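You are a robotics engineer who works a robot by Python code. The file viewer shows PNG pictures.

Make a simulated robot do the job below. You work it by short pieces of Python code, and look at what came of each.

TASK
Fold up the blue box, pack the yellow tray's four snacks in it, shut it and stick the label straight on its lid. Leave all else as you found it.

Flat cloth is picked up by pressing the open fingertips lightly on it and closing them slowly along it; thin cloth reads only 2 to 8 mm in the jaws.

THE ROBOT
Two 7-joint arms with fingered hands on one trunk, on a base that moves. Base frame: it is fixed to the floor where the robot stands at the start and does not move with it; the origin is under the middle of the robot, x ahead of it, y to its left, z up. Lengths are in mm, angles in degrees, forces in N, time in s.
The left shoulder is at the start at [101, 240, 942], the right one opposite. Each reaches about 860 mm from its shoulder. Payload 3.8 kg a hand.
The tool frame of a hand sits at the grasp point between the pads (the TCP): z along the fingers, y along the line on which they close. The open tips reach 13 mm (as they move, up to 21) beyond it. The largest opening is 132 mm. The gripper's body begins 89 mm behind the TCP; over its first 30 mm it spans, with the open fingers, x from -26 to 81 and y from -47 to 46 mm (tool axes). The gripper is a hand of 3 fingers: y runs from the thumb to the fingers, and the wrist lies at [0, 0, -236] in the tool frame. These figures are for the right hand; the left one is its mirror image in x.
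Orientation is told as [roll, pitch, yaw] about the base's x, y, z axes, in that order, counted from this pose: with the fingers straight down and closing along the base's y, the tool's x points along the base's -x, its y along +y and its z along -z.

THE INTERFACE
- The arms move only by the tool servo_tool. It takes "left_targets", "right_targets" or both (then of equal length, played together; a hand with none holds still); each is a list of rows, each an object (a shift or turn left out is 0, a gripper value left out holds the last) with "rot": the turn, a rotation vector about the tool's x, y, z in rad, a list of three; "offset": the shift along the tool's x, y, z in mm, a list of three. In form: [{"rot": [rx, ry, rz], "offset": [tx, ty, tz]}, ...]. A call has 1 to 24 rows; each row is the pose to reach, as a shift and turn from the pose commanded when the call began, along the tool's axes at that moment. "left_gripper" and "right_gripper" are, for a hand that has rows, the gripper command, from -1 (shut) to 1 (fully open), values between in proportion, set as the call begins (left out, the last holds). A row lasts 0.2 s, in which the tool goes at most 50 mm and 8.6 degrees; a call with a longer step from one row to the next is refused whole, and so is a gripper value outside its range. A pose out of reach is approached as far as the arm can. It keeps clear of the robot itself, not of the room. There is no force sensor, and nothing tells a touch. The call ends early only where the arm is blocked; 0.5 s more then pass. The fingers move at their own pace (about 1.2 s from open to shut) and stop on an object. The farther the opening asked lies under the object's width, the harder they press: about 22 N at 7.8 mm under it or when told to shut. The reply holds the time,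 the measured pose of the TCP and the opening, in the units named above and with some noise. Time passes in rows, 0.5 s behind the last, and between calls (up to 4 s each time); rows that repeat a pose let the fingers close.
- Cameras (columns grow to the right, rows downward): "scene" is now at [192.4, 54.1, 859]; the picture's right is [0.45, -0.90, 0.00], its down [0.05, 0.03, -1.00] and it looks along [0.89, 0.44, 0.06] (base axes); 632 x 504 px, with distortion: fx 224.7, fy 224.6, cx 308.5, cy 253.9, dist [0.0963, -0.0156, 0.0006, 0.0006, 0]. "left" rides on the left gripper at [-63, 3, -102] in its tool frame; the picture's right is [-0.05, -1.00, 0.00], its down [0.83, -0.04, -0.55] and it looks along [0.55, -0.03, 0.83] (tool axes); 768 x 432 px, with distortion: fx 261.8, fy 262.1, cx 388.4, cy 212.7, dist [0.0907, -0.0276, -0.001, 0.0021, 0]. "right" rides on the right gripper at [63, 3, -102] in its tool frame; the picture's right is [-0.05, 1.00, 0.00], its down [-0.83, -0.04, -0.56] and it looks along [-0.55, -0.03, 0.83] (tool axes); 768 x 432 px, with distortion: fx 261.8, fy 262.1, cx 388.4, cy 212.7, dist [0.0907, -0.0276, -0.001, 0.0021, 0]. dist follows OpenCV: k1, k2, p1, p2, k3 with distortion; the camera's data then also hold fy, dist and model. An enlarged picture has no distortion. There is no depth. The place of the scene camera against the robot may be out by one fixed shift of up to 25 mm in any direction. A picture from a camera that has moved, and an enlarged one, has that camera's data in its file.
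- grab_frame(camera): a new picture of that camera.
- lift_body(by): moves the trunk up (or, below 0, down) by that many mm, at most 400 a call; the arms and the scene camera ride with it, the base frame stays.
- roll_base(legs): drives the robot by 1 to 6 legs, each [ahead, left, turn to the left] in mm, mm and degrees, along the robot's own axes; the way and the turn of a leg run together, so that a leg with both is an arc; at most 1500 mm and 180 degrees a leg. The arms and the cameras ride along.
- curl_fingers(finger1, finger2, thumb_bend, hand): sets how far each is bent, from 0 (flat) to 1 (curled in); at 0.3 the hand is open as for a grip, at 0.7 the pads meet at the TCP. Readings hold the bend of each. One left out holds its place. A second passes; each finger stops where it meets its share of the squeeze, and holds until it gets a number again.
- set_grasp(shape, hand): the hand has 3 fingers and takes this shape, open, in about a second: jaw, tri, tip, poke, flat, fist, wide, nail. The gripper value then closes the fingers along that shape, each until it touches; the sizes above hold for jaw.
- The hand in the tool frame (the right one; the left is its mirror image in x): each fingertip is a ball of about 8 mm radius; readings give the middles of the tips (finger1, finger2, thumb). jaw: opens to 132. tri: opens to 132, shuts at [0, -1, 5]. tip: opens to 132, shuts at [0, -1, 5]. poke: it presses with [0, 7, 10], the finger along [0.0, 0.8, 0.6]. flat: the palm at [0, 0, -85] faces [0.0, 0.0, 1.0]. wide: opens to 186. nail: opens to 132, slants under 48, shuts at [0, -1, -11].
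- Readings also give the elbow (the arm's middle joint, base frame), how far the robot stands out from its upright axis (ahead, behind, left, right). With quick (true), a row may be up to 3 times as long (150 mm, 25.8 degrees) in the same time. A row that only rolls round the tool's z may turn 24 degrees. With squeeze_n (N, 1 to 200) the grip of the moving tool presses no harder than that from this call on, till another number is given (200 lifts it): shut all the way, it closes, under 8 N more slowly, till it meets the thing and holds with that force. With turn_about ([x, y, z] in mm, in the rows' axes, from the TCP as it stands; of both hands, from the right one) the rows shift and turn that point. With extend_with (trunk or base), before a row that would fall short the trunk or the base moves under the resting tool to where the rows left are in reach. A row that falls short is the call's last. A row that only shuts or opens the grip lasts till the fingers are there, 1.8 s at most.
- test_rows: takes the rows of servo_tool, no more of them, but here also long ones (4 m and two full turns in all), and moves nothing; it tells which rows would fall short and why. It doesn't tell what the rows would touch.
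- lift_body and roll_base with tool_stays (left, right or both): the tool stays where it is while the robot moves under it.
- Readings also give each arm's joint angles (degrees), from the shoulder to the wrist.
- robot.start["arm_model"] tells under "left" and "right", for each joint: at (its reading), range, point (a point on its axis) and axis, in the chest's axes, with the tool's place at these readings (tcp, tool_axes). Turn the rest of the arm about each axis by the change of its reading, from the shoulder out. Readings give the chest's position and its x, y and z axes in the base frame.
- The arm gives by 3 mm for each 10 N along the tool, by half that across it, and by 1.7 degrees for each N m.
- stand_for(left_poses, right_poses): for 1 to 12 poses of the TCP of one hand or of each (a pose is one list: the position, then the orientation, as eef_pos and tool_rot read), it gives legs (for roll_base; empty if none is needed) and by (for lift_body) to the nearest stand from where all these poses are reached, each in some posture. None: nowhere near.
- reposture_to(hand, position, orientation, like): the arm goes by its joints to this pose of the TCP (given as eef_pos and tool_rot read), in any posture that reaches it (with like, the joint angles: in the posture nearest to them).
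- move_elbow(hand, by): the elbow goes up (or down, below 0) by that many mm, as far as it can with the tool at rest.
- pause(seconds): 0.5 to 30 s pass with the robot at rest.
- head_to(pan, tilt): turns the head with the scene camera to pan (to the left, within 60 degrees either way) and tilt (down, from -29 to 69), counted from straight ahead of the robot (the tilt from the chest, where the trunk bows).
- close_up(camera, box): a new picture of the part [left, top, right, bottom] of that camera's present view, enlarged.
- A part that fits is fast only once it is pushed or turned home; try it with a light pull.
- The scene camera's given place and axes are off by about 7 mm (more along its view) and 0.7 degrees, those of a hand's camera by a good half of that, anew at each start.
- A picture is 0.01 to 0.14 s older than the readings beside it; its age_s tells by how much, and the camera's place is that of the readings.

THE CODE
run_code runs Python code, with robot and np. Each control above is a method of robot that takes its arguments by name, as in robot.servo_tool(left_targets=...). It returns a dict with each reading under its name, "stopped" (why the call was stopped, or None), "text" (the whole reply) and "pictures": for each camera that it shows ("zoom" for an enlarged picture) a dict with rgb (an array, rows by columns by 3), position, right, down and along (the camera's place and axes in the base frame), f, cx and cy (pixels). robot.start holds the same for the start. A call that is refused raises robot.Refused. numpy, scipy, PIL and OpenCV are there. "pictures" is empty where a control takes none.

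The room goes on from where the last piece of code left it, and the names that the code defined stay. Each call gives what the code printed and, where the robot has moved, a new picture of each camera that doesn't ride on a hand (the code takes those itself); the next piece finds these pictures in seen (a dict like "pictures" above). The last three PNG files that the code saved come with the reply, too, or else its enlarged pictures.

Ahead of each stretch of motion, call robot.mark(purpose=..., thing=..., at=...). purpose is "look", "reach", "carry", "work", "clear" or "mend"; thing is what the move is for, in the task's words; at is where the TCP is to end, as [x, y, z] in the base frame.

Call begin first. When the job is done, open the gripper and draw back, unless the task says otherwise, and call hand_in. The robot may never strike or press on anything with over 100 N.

Request:
begin()

```text
The code runs in /workdir/runs/start0.
t: 0.0
left_eef_pos: [303.4, 317.7, 1053.0]
left_tool_rot: [0.0, 0.0, 0.0]
left_grip_width: 132.0
left_shape: jaw
left_bend: [0.3, 0.3, 0.3]
left_fingertips: [[-11.9, 73.6, 5.1], [12.6, 73.3, 5.0], [-0.1, -74.6, 4.7]]
left_joint angles: [63.1, 130.7, 18.4, 108.8, -35.5, 114.6, -44.2]
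left_elbow: [109.1, 493.9, 1145.6]
right_eef_pos: [370.9, 22.2, 1081.5]
right_tool_rot: [0.0, 0.0, 0.0]
right_grip_width: 131.8
right_shape: jaw
right_bend: [0.3, 0.3, 0.3]
right_fingertips: [[11.8, 74.4, 5.4], [-11.7, 74.2, 5.1], [0.6, -75.2, 4.3]]
right_joint angles: [160.8, 40.2, -62.9, 83.4, 127.5, -115.2, 2.6]
right_elbow: [361.1, -245.0, 1170.3]
trunk travel left (down, up): [-250.0, 232.0]
robot x, y, heading: [0.0, -2.5, 0.0]
stands out: [441.0, 298.0, 572.0, 311.0]
chest position: [63.3, -0.9, 957.1]
chest axes: [[0.8159, 0.0, -0.5782], [0.0, 1.0, 0.0], [0.5782, 0.0, 0.8159]]
head pan, tilt: [26.4, -3.4]
at 0 s; pictures: scene
```

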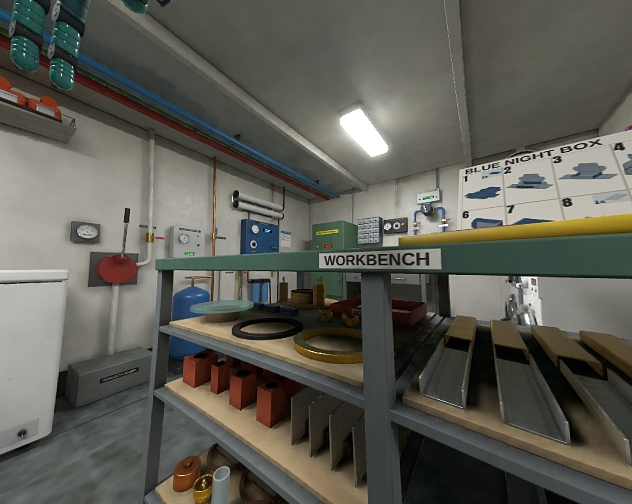

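```python
import json
from PIL import Image
s=robot.start
for k,v in s.items():
    if k not in('pictures','text'): print(k, v)
print({k:{a:b for a,b in v.items() if a!='rgb'} for k,v in s['pictures'].items()})
for c in ['left','right']:
    r=robot.grab_frame(camera=c)
    p=r['pictures'][c]
    print({a:b for a,b in p.items() if a!='rgb'})
    Image.fromarray(p['rgb']).save(f'{c}.png')
```

```text
stopped None
t 0.0
left_eef_pos [303.4, 317.7, 1053.0]
left_tool_rot [0.0, 0.0, 0.0]
left_grip_width 132.0
left_shape jaw
left_bend [0.3, 0.3, 0.3]
left_fingertips [[-11.9, 73.6, 5.1], [12.6, 73.3, 5.0], [-0.1, -74.6, 4.7]]
left_joint angles [63.1, 130.7, 18.4, 108.8, -35.5, 114.6, -44.2]
left_elbow [109.1, 493.9, 1145.6]
right_eef_pos [370.9, 22.2, 1081.5]
right_tool_rot [0.0, 0.0, 0.0]
right_grip_width 131.8
right_shape jaw
right_bend [0.3, 0.3, 0.3]
right_fingertips [[11.8, 74.4, 5.4], [-11.7, 74.2, 5.1], [0.6, -75.2, 4.3]]
right_joint angles [160.8, 40.2, -62.9, 83.4, 127.5, -115.2, 2.6]
right_elbow [361.1, -245.0, 1170.3]
trunk travel left (down, up) [-250.0, 232.0]
robot x, y, heading [0.0, -2.5, 0.0]
stands out [441.0, 298.0, 572.0, 311.0]
chest position [63.3, -0.9, 957.1]
chest axes [[0.8159, 0.0, -0.5782], [0.0, 1.0, 0.0], [0.5782, 0.0, 0.8159]]
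head pan, tilt [26.4, -3.4]
arm_model {'left': {'at': [63.13, 130.67, 18.41, 108.79, -35.48, 114.61, -44.18], 'range': [[-66.0, 170.0], [-23.0, 147.0], [-147.0, 147.0], [2.0, 144.0], [-164.0, 164.0], [-115.0, 115.0], [-172.0, 172.0]], 'point': [[20.0, 173.9, 0.0], [38.2, 239.6, 10.7], [3.8, 319.2, 53.5], [-71.4, 492.8, 180.1], [-53.4, 449.9, 268.2], [2.4, 317.8, 411.1], [34.3, 317.9, 366.2]], 'axis': [[0.0, -0.9553, -0.2955], [0.452, -0.2636, 0.8522], [0.3555, -0.823, -0.4431], [0.919, 0.3942, 0.005], [-0.276, 0.6523, -0.7059], [0.585, 0.6967, 0.4152], [-0.5785, -0.0004, 0.8157]], 'slides': [False, False, False, False, False, False, False], 'tcp': [139.2, 317.9, 218.3], 'tool_axes': [[-0.8157, 0.0003, -0.5785], [0.0, 1.0, 0.0004], [0.5785, 0.0004, -0.8157]]}, 'right': {'at': [160.76, 40.21, -62.85, 83.35, 127.48, -115.17, 2.57], 'range': [[-66.0, 170.0], [-23.0, 147.0], [-147.0, 147.0], [2.0, 144.0], [-164.0, 164.0], [-115.0, 115.0], [-172.0, 172.0]], 'point': [[20.0, -173.9, 0.0], [26.7, -231.2, 37.9], [56.1, -242.5, 129.4], [115.1, -241.5, 349.2], [98.6, -162.0, 407.0], [42.1, 21.0, 472.5], [73.9, 21.0, 427.6]], 'axis': [[0.0, -0.9553, 0.2955], [0.9442, -0.0974, -0.3148], [0.3032, -0.1168, 0.9457], [-0.8989, -0.3643, 0.2432], [-0.2789, 0.9042, 0.3235], [0.8151, 0.0447, 0.5776], [0.5782, 0.0, -0.8159]], 'slides': [False, False, False, False, False, False, False], 'tcp': [178.8, 21.0, 279.7], 'tool_axes': [[-0.8159, 0.0, -0.5782], [0.0, 1.0, 0.0], [0.5782, 0.0, -0.8159]]}}
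{'scene': {'position': array([192.4,  54.1, 859. ]), 'right': array([ 0.4451, -0.8955,  0.    ]), 'down': array([ 0.0527,  0.0262, -0.9983]), 'along': array([0.8939, 0.4443, 0.0589]), 'f': 224.7, 'cx': 308.5, 'cy': 253.9, 'fy': 224.6, 'dist': array([ 0.0963, -0.0156,  0.0006,  0.0006,  0.    ]), 'model': 'radial', 'age_s': 0.051}, 'right': {'position': array([ 308.9,   24.8, 1181.7]), 'right': array([0.0515, 0.9986, 0.001 ]), 'down': array([ 0.8312, -0.0434,  0.5543]), 'along': array([ 0.5537, -0.0278, -0.8323]), 'f': 261.8, 'cx': 388.4, 'cy': 212.7, 'fy': 262.1, 'dist': array([ 0.0907, -0.0276, -0.001 ,  0.0021,  0.    ]), 'model': 'radial', 'age_s': 0.037}, 'left': {'position': array([ 364.2,  321.7, 1156. ]), 'right': array([ 0.0517, -0.9987, -0.001 ]), 'down': array([-0.8307, -0.0435,  0.555 ]), 'along': array([-0.5543, -0.0278, -0.8319]), 'f': 261.8, 'cx': 388.4, 'cy': 212.7, 'fy': 262.1, 'dist': array([ 0.0907, -0.0276, -0.001 ,  0.0021,  0.    ]), 'model': 'radial', 'age_s': 0.043}}
{'position': array([ 364.2,  321.7, 1156. ]), 'right': array([ 0.0517, -0.9987, -0.001 ]), 'down': array([-0.8307, -0.0435,  0.555 ]), 'along': array([-0.5543, -0.0278, -0.8319]), 'f': 261.8, 'cx': 388.4, 'cy': 212.7, 'fy': 262.1, 'dist': array([ 0.0907, -0.0276, -0.001 ,  0.0021,  0.    ]), 'model': 'radial', 'age_s': 0.043}
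{'position': array([ 308.9,   24.8, 1181.7]), 'right': array([0.0515, 0.9986, 0.001 ]), 'down': array([ 0.8312, -0.0434,  0.5543]), 'along': array([ 0.5537, -0.0278, -0.8323]), 'f': 261.8, 'cx': 388.4, 'cy': 212.7, 'fy': 262.1, 'dist': array([ 0.0907, -0.0276, -0.001 ,  0.0021,  0.    ]), 'model': 'radial', 'age_s': 0.037}
at 0 s; pictures: left.png, right.png
```

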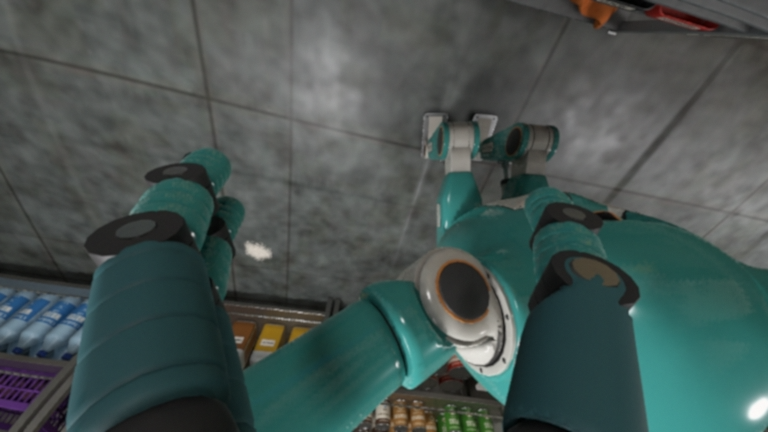

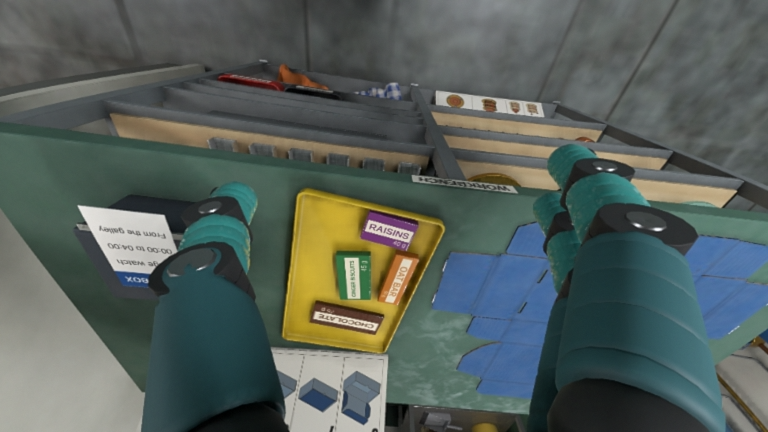

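```python
robot.mark(purpose="look", thing="workbench", at=[371,22,1300])
r=robot.lift_body(by=230)
print(r['text'])
r=robot.head_to(pan=0, tilt=35)
print(r['text'])
```

```text
t: 4.0
left_eef_pos: [303.6, 318.4, 1282.5]
left_tool_rot: [0.2, 0.2, -0.1]
left_grip_width: 132.0
left_shape: jaw
left_bend: [0.3, 0.3, 0.3]
left_fingertips: [[-11.9, 73.6, 5.1], [12.6, 73.3, 5.0], [-0.1, -74.6, 4.7]]
left_joint angles: [7.8, 141.5, 26.1, 96.3, -34.9, 101.1, -63.1]
left_elbow: [41.1, 437.4, 1439.4]
right_eef_pos: [371.7, 21.2, 1309.1]
right_tool_rot: [-0.1, 0.1, 0.1]
right_grip_width: 131.8
right_shape: jaw
right_bend: [0.3, 0.3, 0.3]
right_fingertips: [[11.8, 74.4, 5.4], [-11.7, 74.2, 5.1], [0.6, -75.2, 4.3]]
right_joint angles: [131.6, 32.8, -64.5, 67.9, 121.0, -115.2, -14.9]
right_elbow: [283.6, -228.0, 1404.3]
trunk travel left (down, up): [-480.0, 2.0]
robot x, y, heading: [0.0, -2.5, 0.0]
stands out: [417.0, 280.0, 512.0, 307.0]
chest position: [-15.6, 0.3, 1182.0]
chest axes: [[0.9913, 0.0, -0.1313], [0.0, 1.0, 0.0], [0.1313, 0.0, 0.9913]]
head pan, tilt: [26.4, 0.0]
t: 5.4
left_eef_pos: [303.4, 318.4, 1282.9]
left_tool_rot: [0.2, 0.2, -0.1]
left_grip_width: 132.0
left_shape: jaw
left_bend: [0.3, 0.3, 0.3]
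left_fingertips: [[-11.9, 73.6, 5.1], [12.6, 73.3, 5.0], [-0.1, -74.6, 4.7]]
left_joint angles: [8.0, 141.5, 26.1, 96.3, -34.9, 101.1, -63.1]
left_elbow: [41.1, 437.4, 1439.4]
right_eef_pos: [372.4, 21.2, 1309.8]
right_tool_rot: [-0.1, 0.1, 0.1]
right_grip_width: 131.8
right_shape: jaw
right_bend: [0.3, 0.3, 0.3]
right_fingertips: [[11.8, 74.4, 5.4], [-11.7, 74.2, 5.1], [0.6, -75.2, 4.3]]
right_joint angles: [131.6, 32.9, -64.4, 67.9, 121.0, -115.2, -14.9]
right_elbow: [283.6, -228.0, 1404.3]
trunk travel left (down, up): [-480.0, 2.0]
robot x, y, heading: [0.0, -2.5, 0.0]
stands out: [417.0, 280.0, 512.0, 307.0]
chest position: [-15.5, 0.3, 1182.0]
chest axes: [[0.9913, 0.0, -0.1315], [0.0, 1.0, 0.0], [0.1315, 0.0, 0.9913]]
head pan, tilt: [0.0, 34.9]
at 5 s; pictures: scene
```

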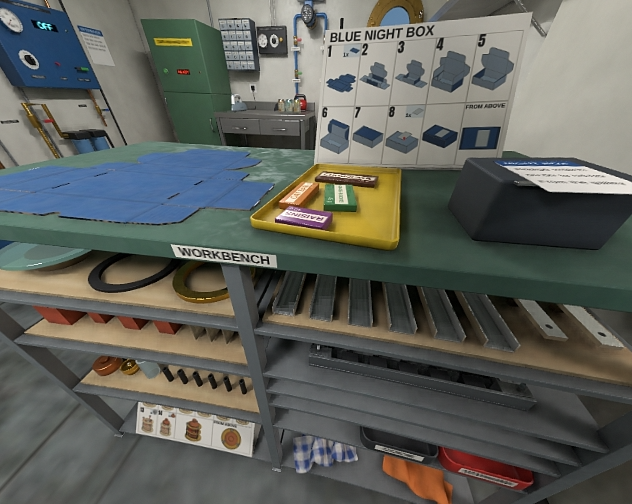

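```python
def P(p): print({a:(np.round(b,4) if isinstance(b,np.ndarray) else b) for a,b in p.items() if a!='rgb'})
P(seen['scene'])
def zoom(cam,box,name):
    r=robot.close_up(camera=cam,box=box)
    p=r['pictures']['zoom']
    Image.fromarray(p['rgb']).save(name+'.png')
    return p
z1=zoom('scene',[310,10,535,175],'z1');P(z1); print(z1['rgb'].shape)
z2=zoom('scene',[318,38,428,108],'z2')
z3=zoom('scene',[415,30,525,108],'z3')
```

```text
{'position': array([2.2350e+02, 1.0000e-01, 1.0389e+03]), 'right': array([ 8.e-04, -1.e+00,  0.e+00]), 'down': array([-5.726e-01, -4.000e-04, -8.198e-01]), 'along': array([ 8.198e-01,  6.000e-04, -5.726e-01]), 'f': 224.7, 'cx': 308.5, 'cy': 253.9, 'fy': 224.6, 'dist': array([ 0.0963, -0.0156,  0.0006,  0.0006,  0.    ]), 'model': 'radial', 'age_s': 0.049}
{'position': array([2.2350e+02, 1.0000e-01, 1.0389e+03]), 'right': array([ 8.e-04, -1.e+00,  0.e+00]), 'down': array([-5.726e-01, -4.000e-04, -8.198e-01]), 'along': array([ 8.198e-01,  6.000e-04, -5.726e-01]), 'f': 681.5, 'cx': -3.9, 'cy': 705.8, 'age_s': 0.049}
(504, 632, 3)
at 5 s; pictures: z1.png, z2.png, z3.png
```

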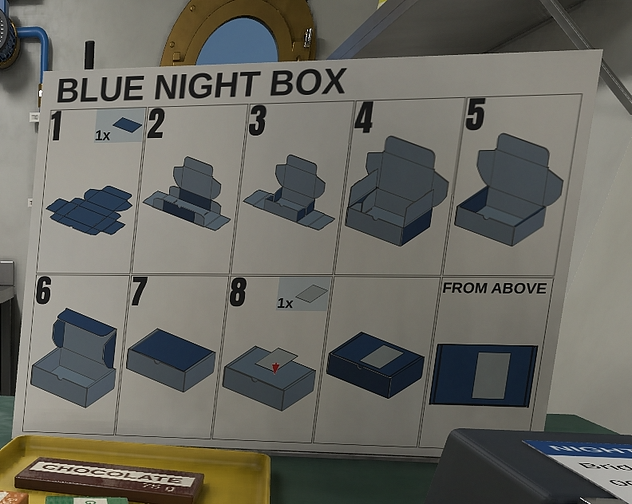

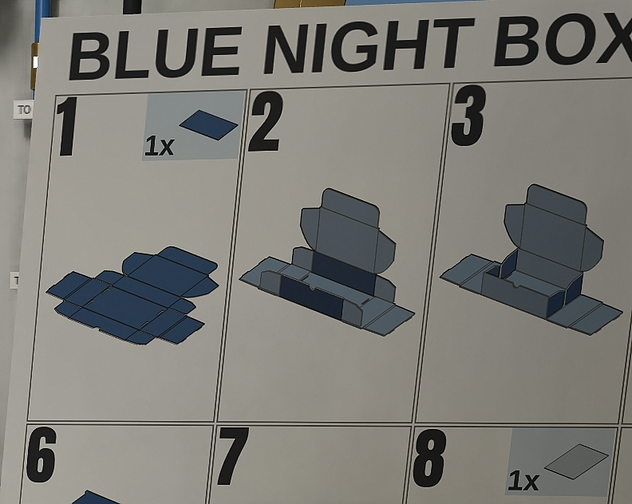

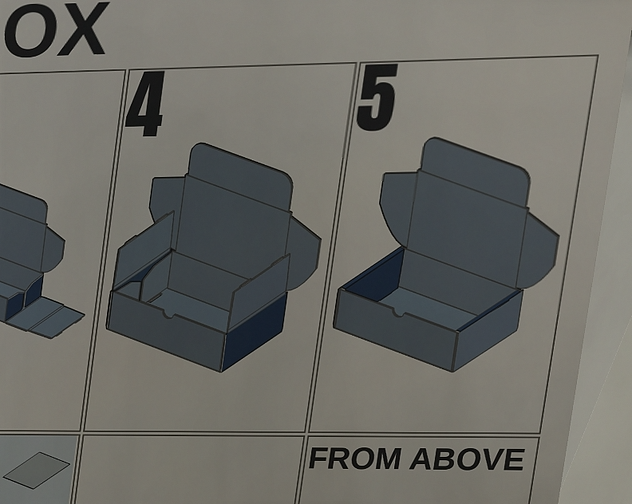

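```python
z1=zoom('scene',[322,58,402,108],'z1')
z2=zoom('scene',[315,104,415,168],'z2')
z3=zoom('scene',[405,100,510,168],'z3')
```

```text
at 5 s; pictures: z1.png, z2.png, z3.png
```

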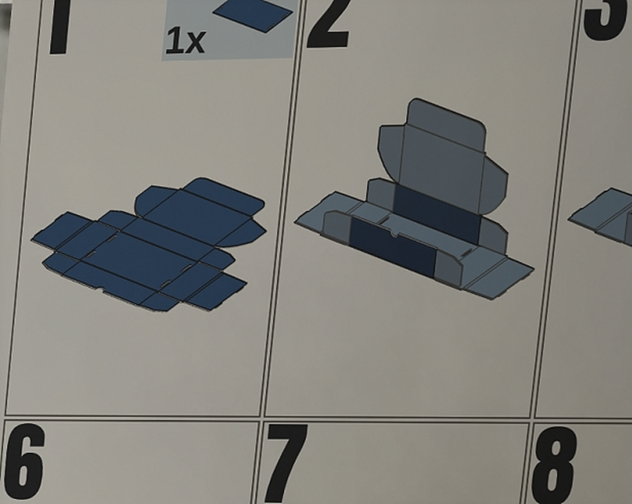

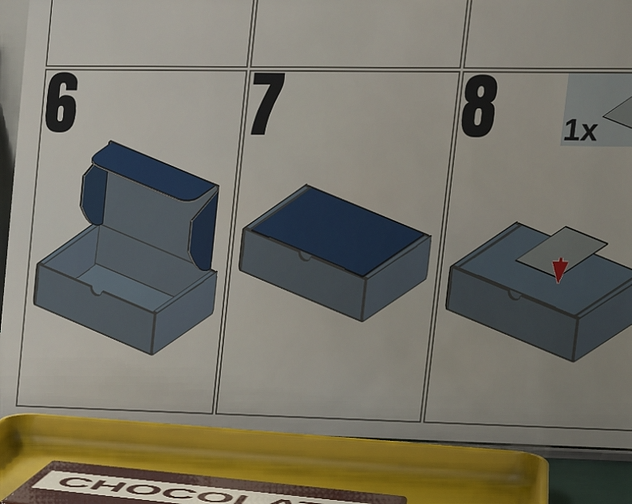

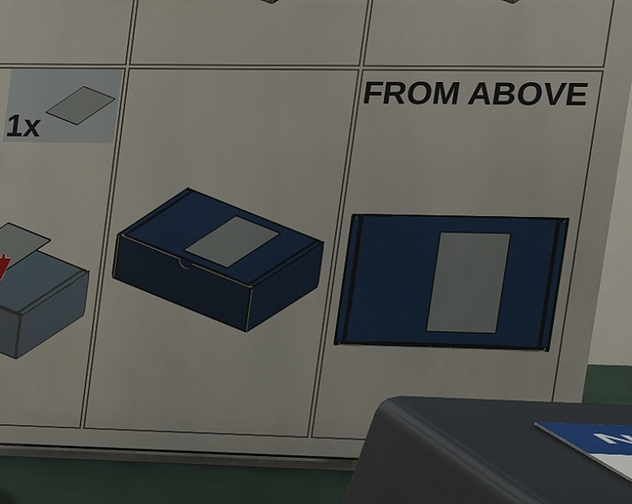

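```python
z1=zoom('scene',[0,100,290,260],'z1')
z2=zoom('scene',[240,140,420,260],'z2')
z3=zoom('scene',[440,130,632,260],'z3')
for c in ['left','right']:
    r=robot.grab_frame(camera=c)
    p=r['pictures'][c]; P(p)
    globals()['H'+c]=p
```

```text
{'position': array([ 367. ,  321.1, 1386.1]), 'right': array([ 0.0509, -0.9987, -0.0033]), 'down': array([-0.829 , -0.044 ,  0.5576]), 'along': array([-0.557 , -0.0256, -0.8301]), 'f': 261.8, 'cx': 388.4, 'cy': 212.7, 'fy': 262.1, 'dist': array([ 0.0907, -0.0276, -0.001 ,  0.0021,  0.    ]), 'model': 'radial', 'age_s': 0.042}
{'position': array([ 307.7,   24.7, 1411.7]), 'right': array([ 0.0506,  0.9987, -0.0017]), 'down': array([ 0.8315, -0.0411,  0.5539]), 'along': array([ 0.5531, -0.0295, -0.8325]), 'f': 261.8, 'cx': 388.4, 'cy': 212.7, 'fy': 262.1, 'dist': array([ 0.0907, -0.0276, -0.001 ,  0.0021,  0.    ]), 'model': 'radial', 'age_s': 0.036}
at 5 s; pictures: z1.png, z2.png, z3.png
```

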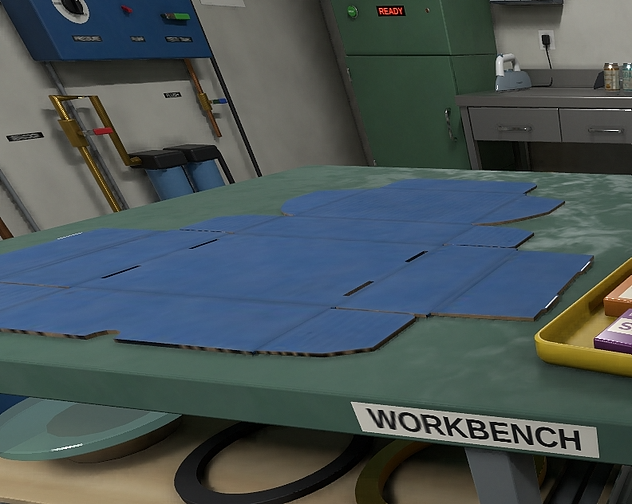

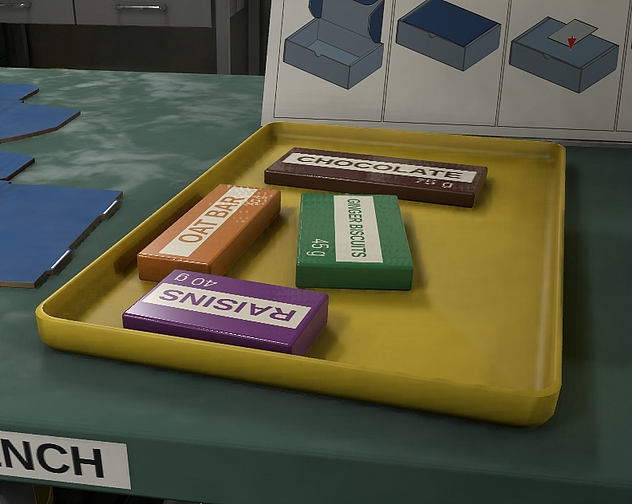

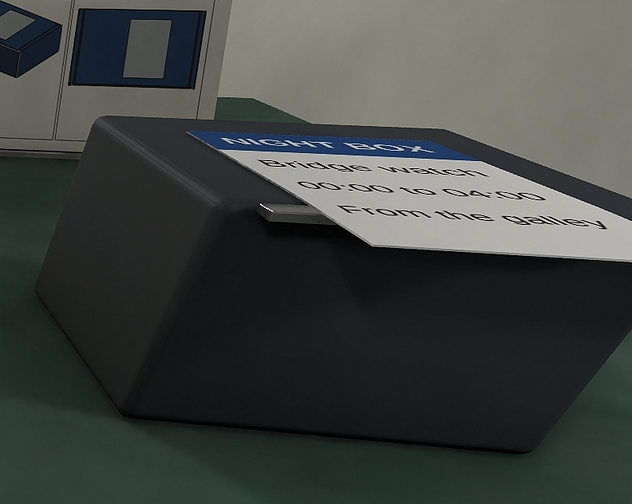

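```python
Image.fromarray(Hright['rgb']).save('right.png')
Image.fromarray(Hleft['rgb']).save('left.png')
z3=zoom('right',[380,120,768,432],'z3')
```

```text
at 5 s; pictures: right.png, left.png, z3.png
```

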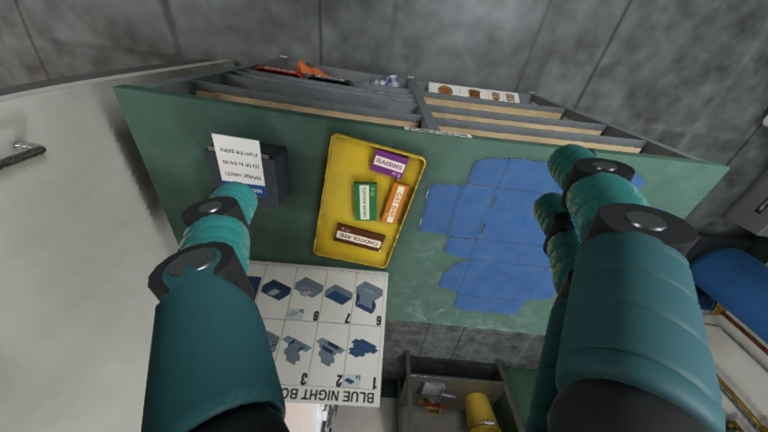

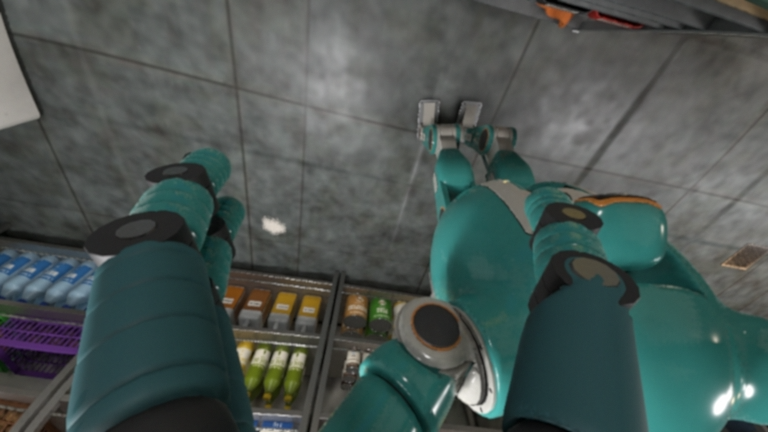

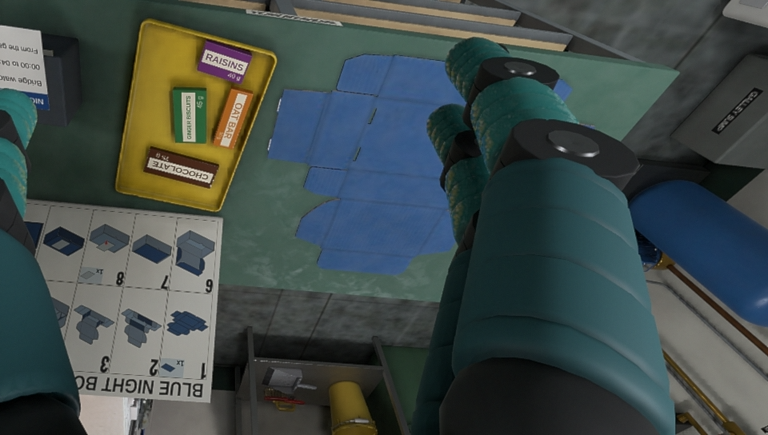

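```python
import cv2
from scipy.spatial.transform import Rotation as Rot
def KD(p):
    K=np.array([[p['f'],0,p['cx']],[0,p.get('fy',p['f']),p['cy']],[0,0,1.]])
    D=np.array(p['dist'],float) if 'dist' in p else np.zeros(5)
    return K,D
def Rm(p): return np.array([p['right'],p['down'],p['along']],float)
def ray(p,uv):
    K,D=KD(p)
    n=cv2.undistortPointsIter(np.array([[uv]],float),K,D,None,None,(3,100,1e-10))[0,0]
    d=Rm(p).T@np.array([n[0],n[1],1.]); return np.array(p['position'],float),d/np.linalg.norm(d)
def onz(p,uv,z):
    o,d=ray(p,uv); return o+d*(z-o[2])/d[2]
def proj(p,X):
    X=np.atleast_2d(np.array(X,float)); K,D=KD(p)
    c=(X-p['position'])@Rm(p).T
    x=c[:,0]/c[:,2]; y=c[:,1]/c[:,2]; r2=x*x+y*y
    f=1+D[0]*r2+D[1]*r2**2+D[4]*r2**3
    xd=x*f+2*D[2]*x*y+D[3]*(r2+2*x*x); yd=y*f+D[2]*(r2+2*y*y)+2*D[3]*x*y
    uv=np.stack([K[0,0]*xd+K[0,2],K[1,1]*yd+K[1,2]],1)
    bad=(c[:,2]<=0)|((r2>3.6)&(D[0]!=0))
    uv[bad]=-1e4
    return uv
def tri(*obs):
    A=np.zeros((3,3));b=np.zeros(3);R=[]
    for p,uv in obs:
        o,d=ray(p,uv);M=np.eye(3)-np.outer(d,d);A+=M;b+=M@o;R.append((o,M))
    X=np.linalg.solve(A,b)
    return X,[round(float(np.linalg.norm(M@(X-o))),1) for o,M in R]
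def ortho(p,z,xr,yr,s=1.0,name=None,grid=50):
    xs=np.arange(xr[1],xr[0],-1/s); ys=np.arange(yr[1],yr[0],-1/s)
    Y,X=np.meshgrid(ys,xs)
    uv=proj(p,np.stack([X.ravel(),Y.ravel(),np.full(X.size,z)],1)).astype(np.float32)
    im=cv2.remap(p['rgb'],uv[:,0].reshape(X.shape),uv[:,1].reshape(X.shape),cv2.INTER_CUBIC)
    im=np.ascontiguousarray(im)
    if grid:
        for x in np.arange(np.ceil(xr[0]/grid)*grid,xr[1],grid):
            v=int(round((xr[1]-x)*s)); 
            cv2.putText(im,str(int(x)),(0,v),0,0.35,(255,255,0),1)
            for y in np.arange(np.ceil(yr[0]/grid)*grid,yr[1],grid):
                u=int(round((yr[1]-y)*s)); cv2.drawMarker(im,(u,v),(255,255,0),0,5,1)
        for y in np.arange(np.ceil(yr[0]/grid)*grid,yr[1],grid):
            u=int(round((yr[1]-y)*s)); cv2.putText(im,str(int(y)),(u-10,10),0,0.35,(255,255,0),1)
    if name: Image.fromarray(im).save(name+'.png')
    return im
S1=seen['scene']; R1=Hright; R0=robot.start['pictures']['right']
# tray near corners etc
for a,b,c in [((399,246),(333,134),(300,190)),((250,222),(427,158),(445,222)),((400,168),(314,253),(283,338))]:
    print(tri((S1,a),(R1,b),(R0,c)), tri((R1,b),(R0,c)))
print('blank side flap corners')
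print(tri((S1,(274,185)),(R1,(419,229)),(R0,(432,307))))
print(tri((S1,(250,208)),(R1,(431,183)),(R0,(449,252))))
```

```text
(array([ 463.17552937, -100.85016394,  884.8821676 ]), [11.0, 5.8, 5.4]) (array([462.07058782, -93.39777965, 891.75296658]), [0.1, 0.1])
(array([524.50187323,  91.10936442, 885.93129558]), [4.2, 3.3, 1.2]) (array([521.62121929,  92.41364535, 890.35528849]), [1.2, 1.2])
(array([ 763.93906118, -197.58046896,  898.2250118 ]), [8.7, 4.2, 4.6]) (array([ 767.71864395, -194.67651867,  895.32361473]), [0.1, 0.1])
blank side flap corners
(array([716.5184665 ,  79.7523543 , 878.61826593]), [3.8, 1.6, 2.6])
(array([585.32887584, 103.03233579, 881.29640516]), [2.8, 2.8, 0.1])
at 5 s; pictures: none, as the robot has not moved
```

```python
ortho(R1,877,(350,1250),(-700,800),0.8,'o1');
ortho(S1,877,(350,1250),(-700,800),0.8,'o2');
ortho(R0,877,(350,1250),(-700,800),0.8,'o3');
```

```text
at 5 s; pictures: o1.png, o2.png, o3.png
```

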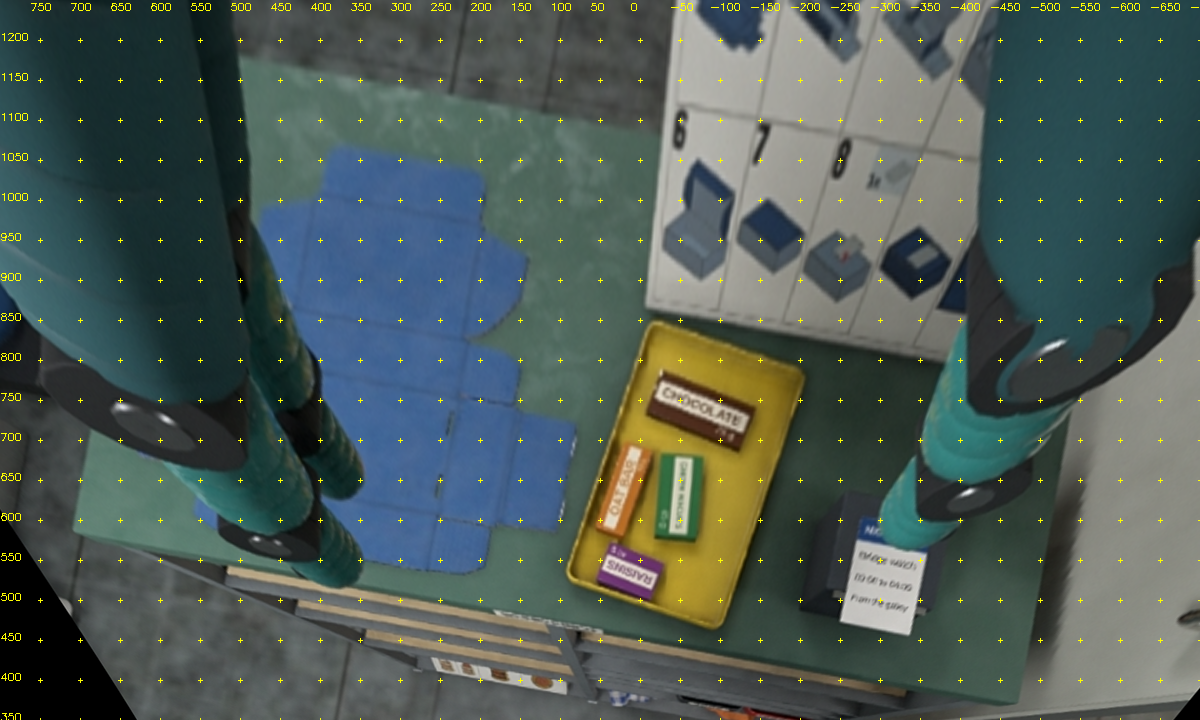

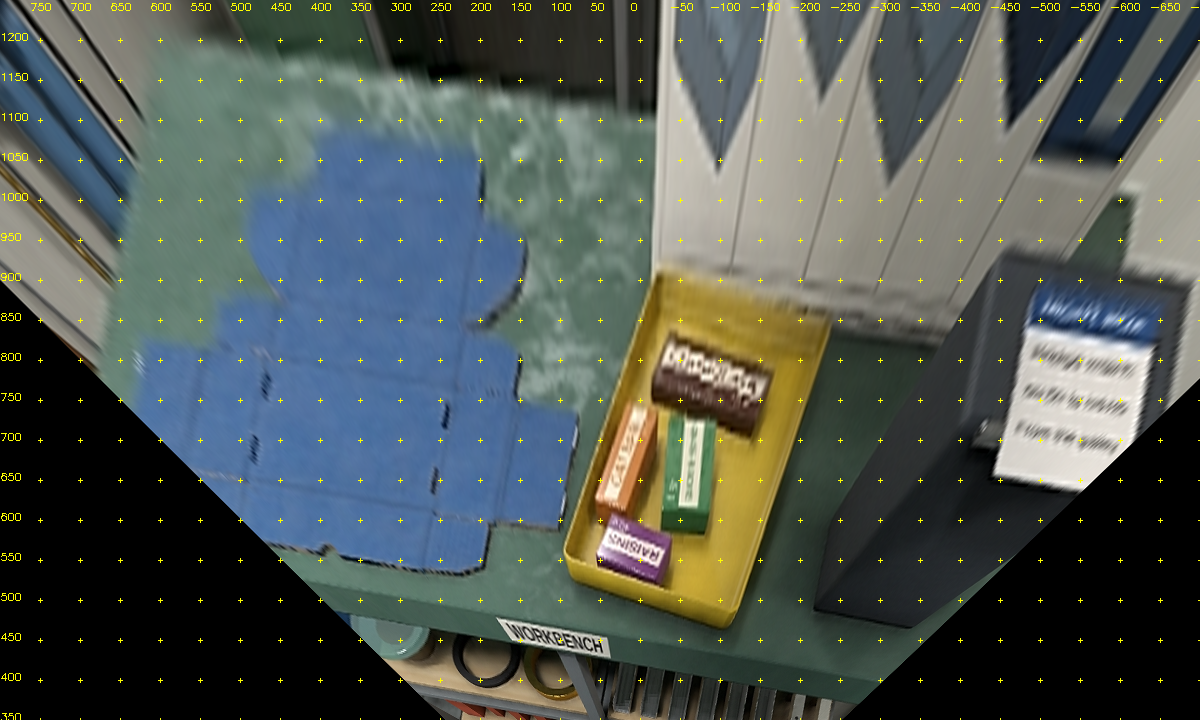

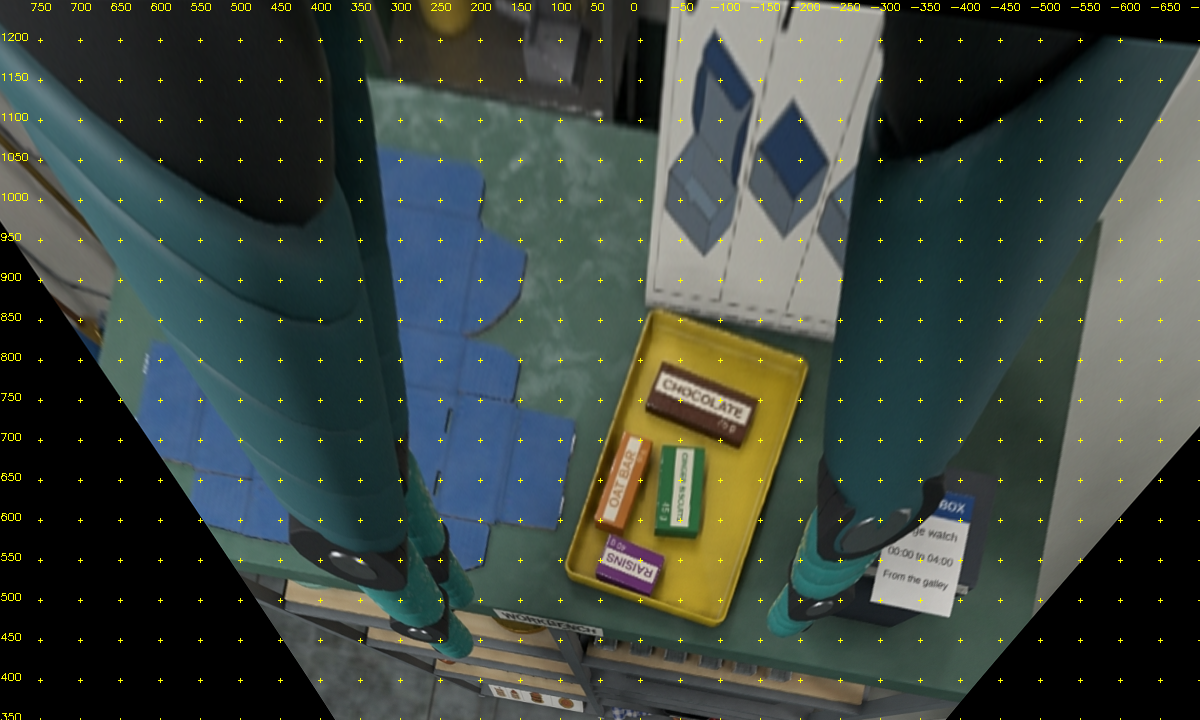

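```python
L1=Hleft; L0=robot.start['pictures']['left']
im=L1['rgb'].copy()
for X in [(223,0,1039),(100,0,1039),(0,0,0),(200,0,0),(150,0,875),(-15,0,1182)]:
    u=proj(L1,X)[0]; cv2.circle(im,tuple(int(a) for a in u),3,(255,0,0),-1); cv2.putText(im,str(X),(int(u[0])+4,int(u[1])),0,0.35,(255,255,0),1)
Image.fromarray(im).save('left.png')
z1=zoom('scene',[180,140,285,225],'z1')
z2=zoom('scene',[0,140,150,235],'z2')
print(onz(L1,(428,100),0),onz(L1,(472,102),0))
```

```text
[107.38462592 119.61189696   0.        ] [106.25882565 -94.71387317   0.        ]
at 5 s; pictures: left.png, z1.png, z2.png
```

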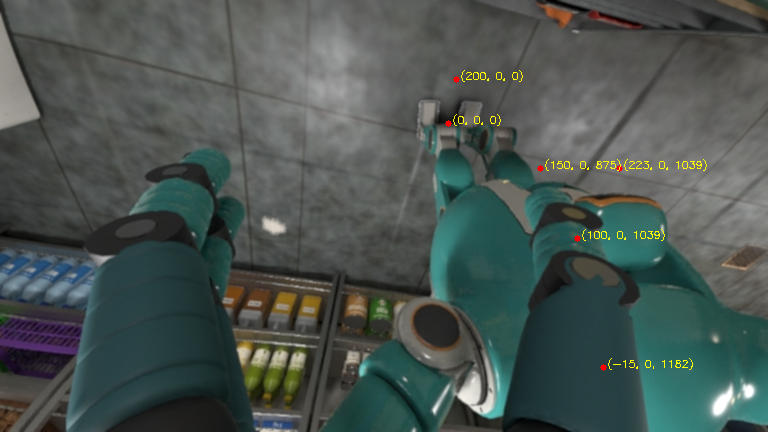

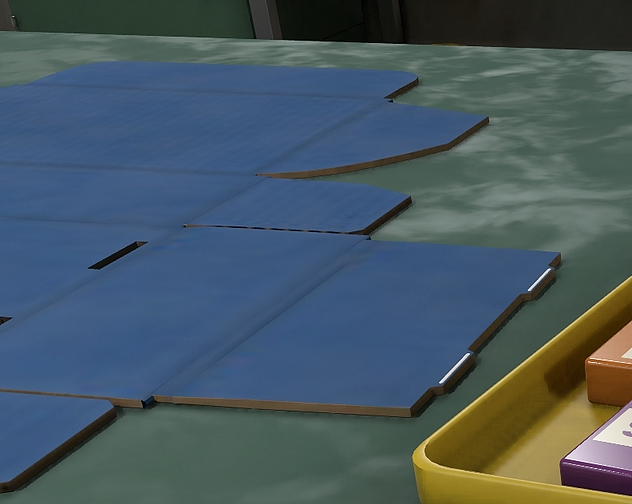

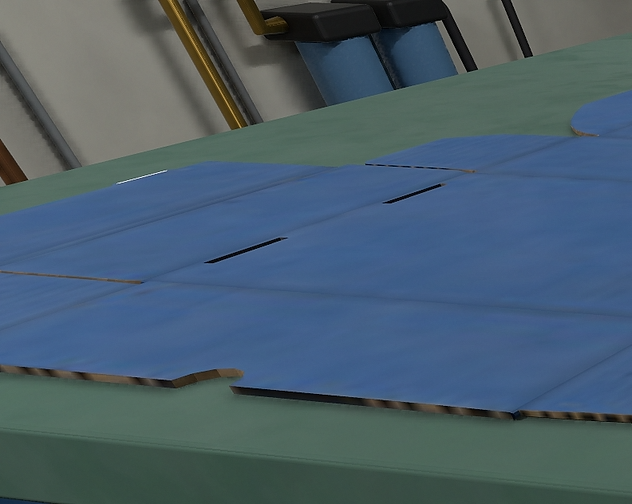

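```python
robot.mark(purpose="reach", thing="blue box", at=[625,392,1310])
r=robot.roll_base(legs=[[220,450,-9]])
print(r['text'])
R2=robot.grab_frame(camera='right')['pictures']['right']; P(R2)
Image.fromarray(R2['rgb']).save('right.png')
```

```text
t: 10.0
left_eef_pos: [599.6, 707.6, 1282.5]
left_tool_rot: [0.2, 0.2, -8.4]
left_grip_width: 132.0
left_shape: jaw
left_bend: [0.3, 0.3, 0.3]
left_fingertips: [[-11.9, 73.6, 5.1], [12.6, 73.3, 5.0], [-0.1, -74.6, 4.7]]
left_joint angles: [8.0, 141.5, 26.2, 96.3, -34.9, 101.2, -63.0]
left_elbow: [356.2, 859.9, 1437.6]
right_eef_pos: [621.8, 404.7, 1311.2]
right_tool_rot: [-0.1, -0.1, -8.1]
right_grip_width: 131.8
right_shape: jaw
right_bend: [0.3, 0.3, 0.3]
right_fingertips: [[11.8, 74.4, 5.4], [-11.7, 74.2, 5.1], [0.6, -75.2, 4.3]]
right_joint angles: [131.7, 32.9, -64.4, 68.0, 121.0, -115.2, -14.8]
right_elbow: [496.1, 174.3, 1407.9]
trunk travel left (down, up): [-480.0, 2.0]
robot x, y, heading: [253.8, 439.7, -8.6]
stands out: [415.0, 280.0, 511.0, 307.0]
chest position: [236.7, 439.5, 1182.4]
chest axes: [[0.9809, -0.1436, -0.131], [0.145, 0.9894, 0.0005], [0.1296, -0.0195, 0.9914]]
head pan, tilt: [0.0, 34.9]
{'position': array([ 559. ,  418. , 1414.1]), 'right': array([1.933e-01, 9.812e-01, 1.000e-04]), 'down': array([ 0.8161, -0.1609,  0.5551]), 'along': array([ 0.5447, -0.1072, -0.8318]), 'f': 261.8, 'cx': 388.4, 'cy': 212.7, 'fy': 262.1, 'dist': array([ 0.0907, -0.0276, -0.001 ,  0.0021,  0.    ]), 'model': 'radial', 'age_s': 0.02}
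at 10 s; pictures: scene, right.png
```

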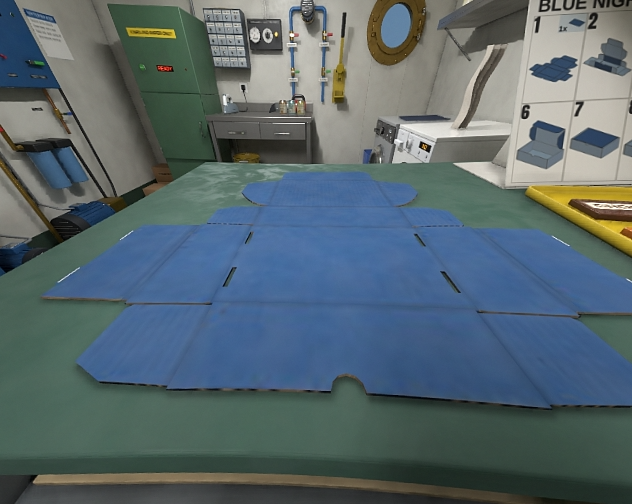

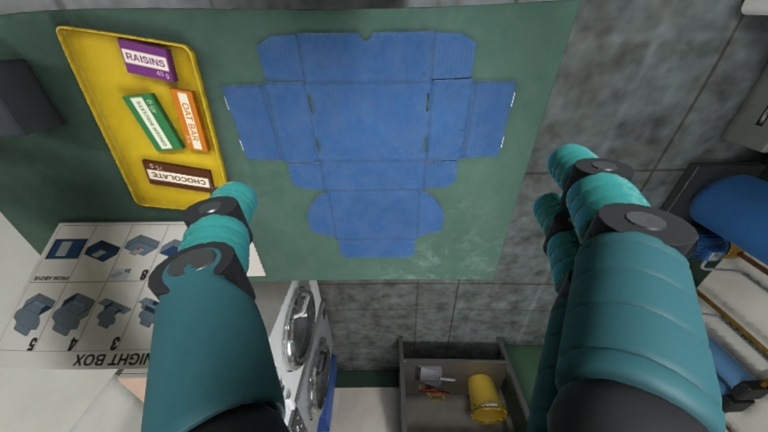

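```python
S2=seen['scene']; P(S2)
Z2=zoom('right',[210,15,530,270],'z1'); P(Z2)
ortho(Z2,878,(500,1100),(50,680),1.6,'o1');
ortho(S2,878,(500,1100),(50,680),1.6,'o2');
```

```text
{'position': array([ 473.3,  405.2, 1039. ]), 'right': array([-1.444e-01, -9.895e-01, -5.000e-04]), 'down': array([-0.5664,  0.0831, -0.8199]), 'along': array([ 0.8114, -0.1181, -0.5725]), 'f': 224.7, 'cx': 308.5, 'cy': 253.9, 'fy': 224.6, 'dist': array([ 0.0963, -0.0156,  0.0006,  0.0006,  0.    ]), 'model': 'radial', 'age_s': 0.033}
{'position': array([ 559. ,  418. , 1414.1]), 'right': array([1.933e-01, 9.812e-01, 1.000e-04]), 'down': array([ 0.8161, -0.1609,  0.5551]), 'along': array([ 0.5447, -0.1072, -0.8318]), 'f': 462.2, 'cx': 415.0, 'cy': 334.4, 'age_s': 0.02}
at 10 s; pictures: z1.png, o1.png, o2.png
```

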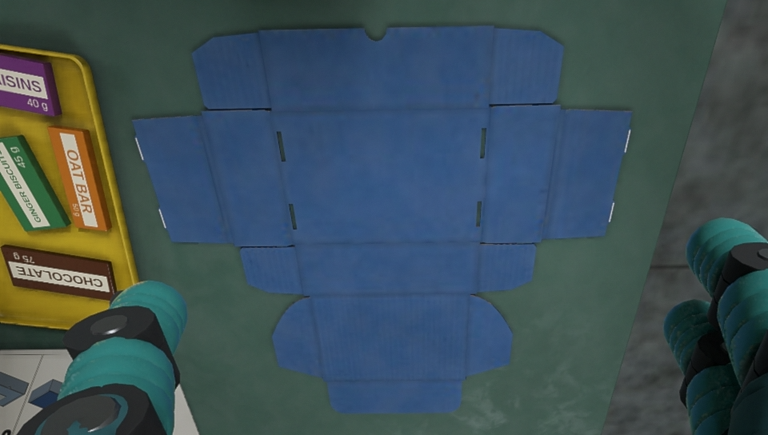

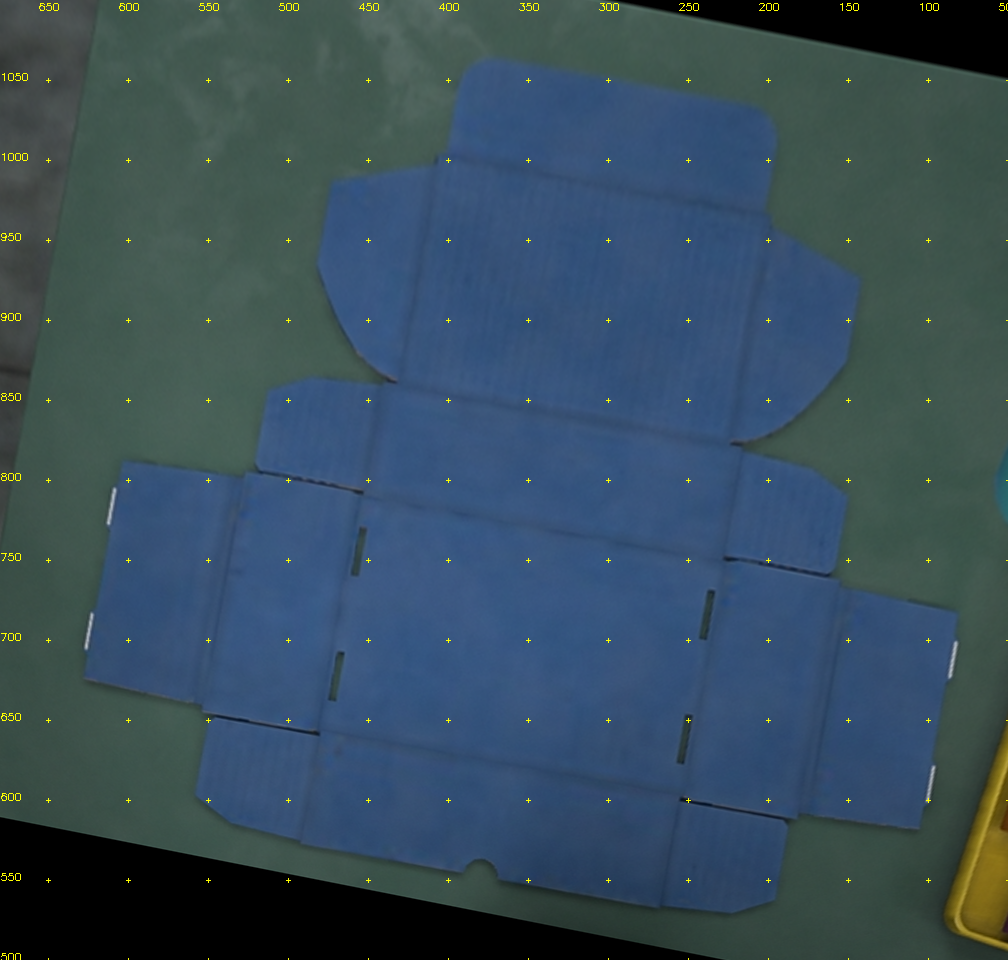

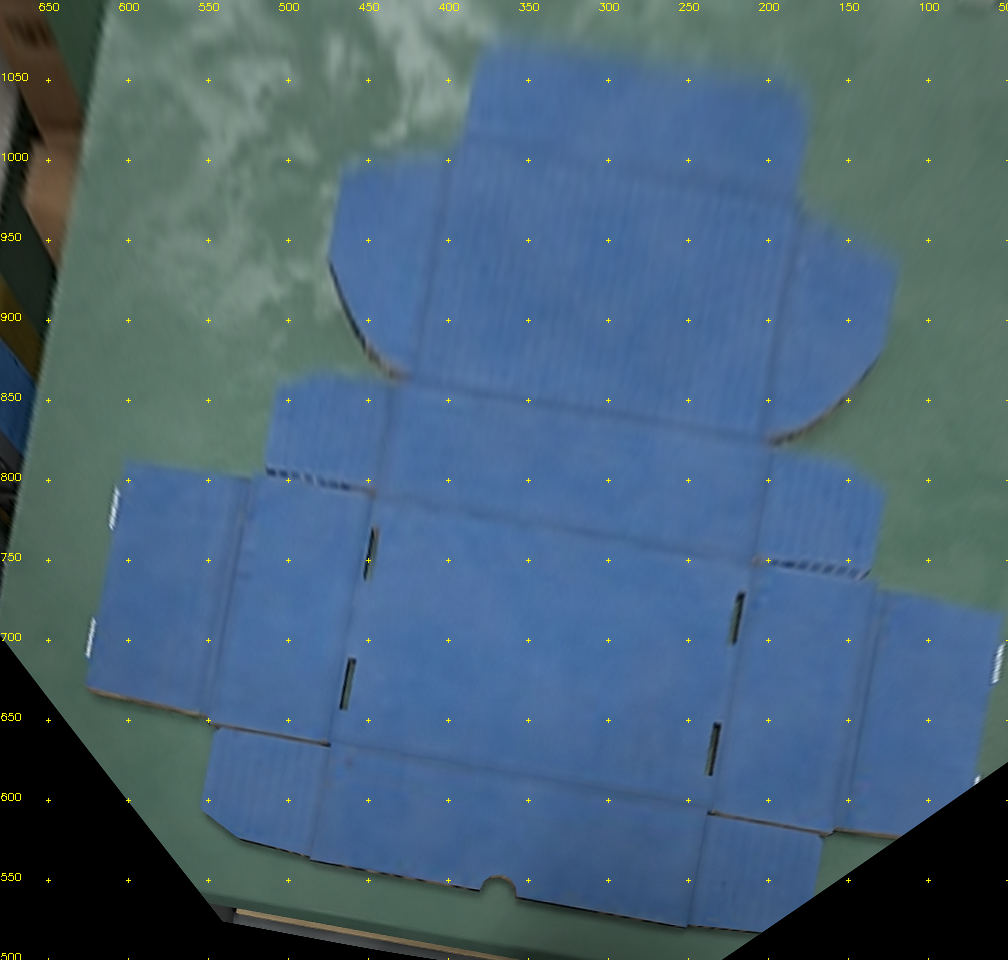

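```python
BO=np.array([695.5,354.,875.]); BY=-10.2
def RB(): return Rot.from_euler('z',BY,degrees=True).as_matrix()
def b2w(p): return BO+np.array(p,float)@RB().T
def w2b(p): return (np.array(p,float)-BO)@RB()
def orthob(p,z,xr,yr,s=1.0,name=None,grid=20,gain=1.0):
    xs=np.arange(xr[1],xr[0],-1/s); ys=np.arange(yr[1],yr[0],-1/s)
    Y,X=np.meshgrid(ys,xs)
    uv=proj(p,b2w(np.stack([X.ravel(),Y.ravel(),np.full(X.size,z)],1))).astype(np.float32)
    im=cv2.remap(p['rgb'],uv[:,0].reshape(X.shape),uv[:,1].reshape(X.shape),cv2.INTER_CUBIC)
    im=np.ascontiguousarray(np.clip(im*float(gain),0,255).astype(np.uint8))
    if grid:
        for x in np.arange(np.ceil(xr[0]/grid)*grid,xr[1],grid):
            v=int(round((xr[1]-x)*s)); 
            cv2.putText(im,str(int(x)),(0,v+4),0,0.35,(255,255,0),1)
            for y in np.arange(np.ceil(yr[0]/grid)*grid,yr[1],grid):
                u=int(round((yr[1]-y)*s)); cv2.drawMarker(im,(u,v),(255,255,0),0,3,1)
        for y in np.arange(np.ceil(yr[0]/grid)*grid,yr[1],grid):
            u=int(round((yr[1]-y)*s)); cv2.putText(im,str(int(y)),(u-10,10),0,0.35,(255,255,0),1)
    if name: Image.fromarray(im).save(name+'.png')
    return im
orthob(Z2,3,(-200,400),(-300,300),2,'o1',gain=1.6);
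zz=zoom('right',[520,120,700,260],'z2')
zz=zoom('right',[150,160,290,270],'z3')
```

```text
at 10 s; pictures: o1.png, z2.png, z3.png
```

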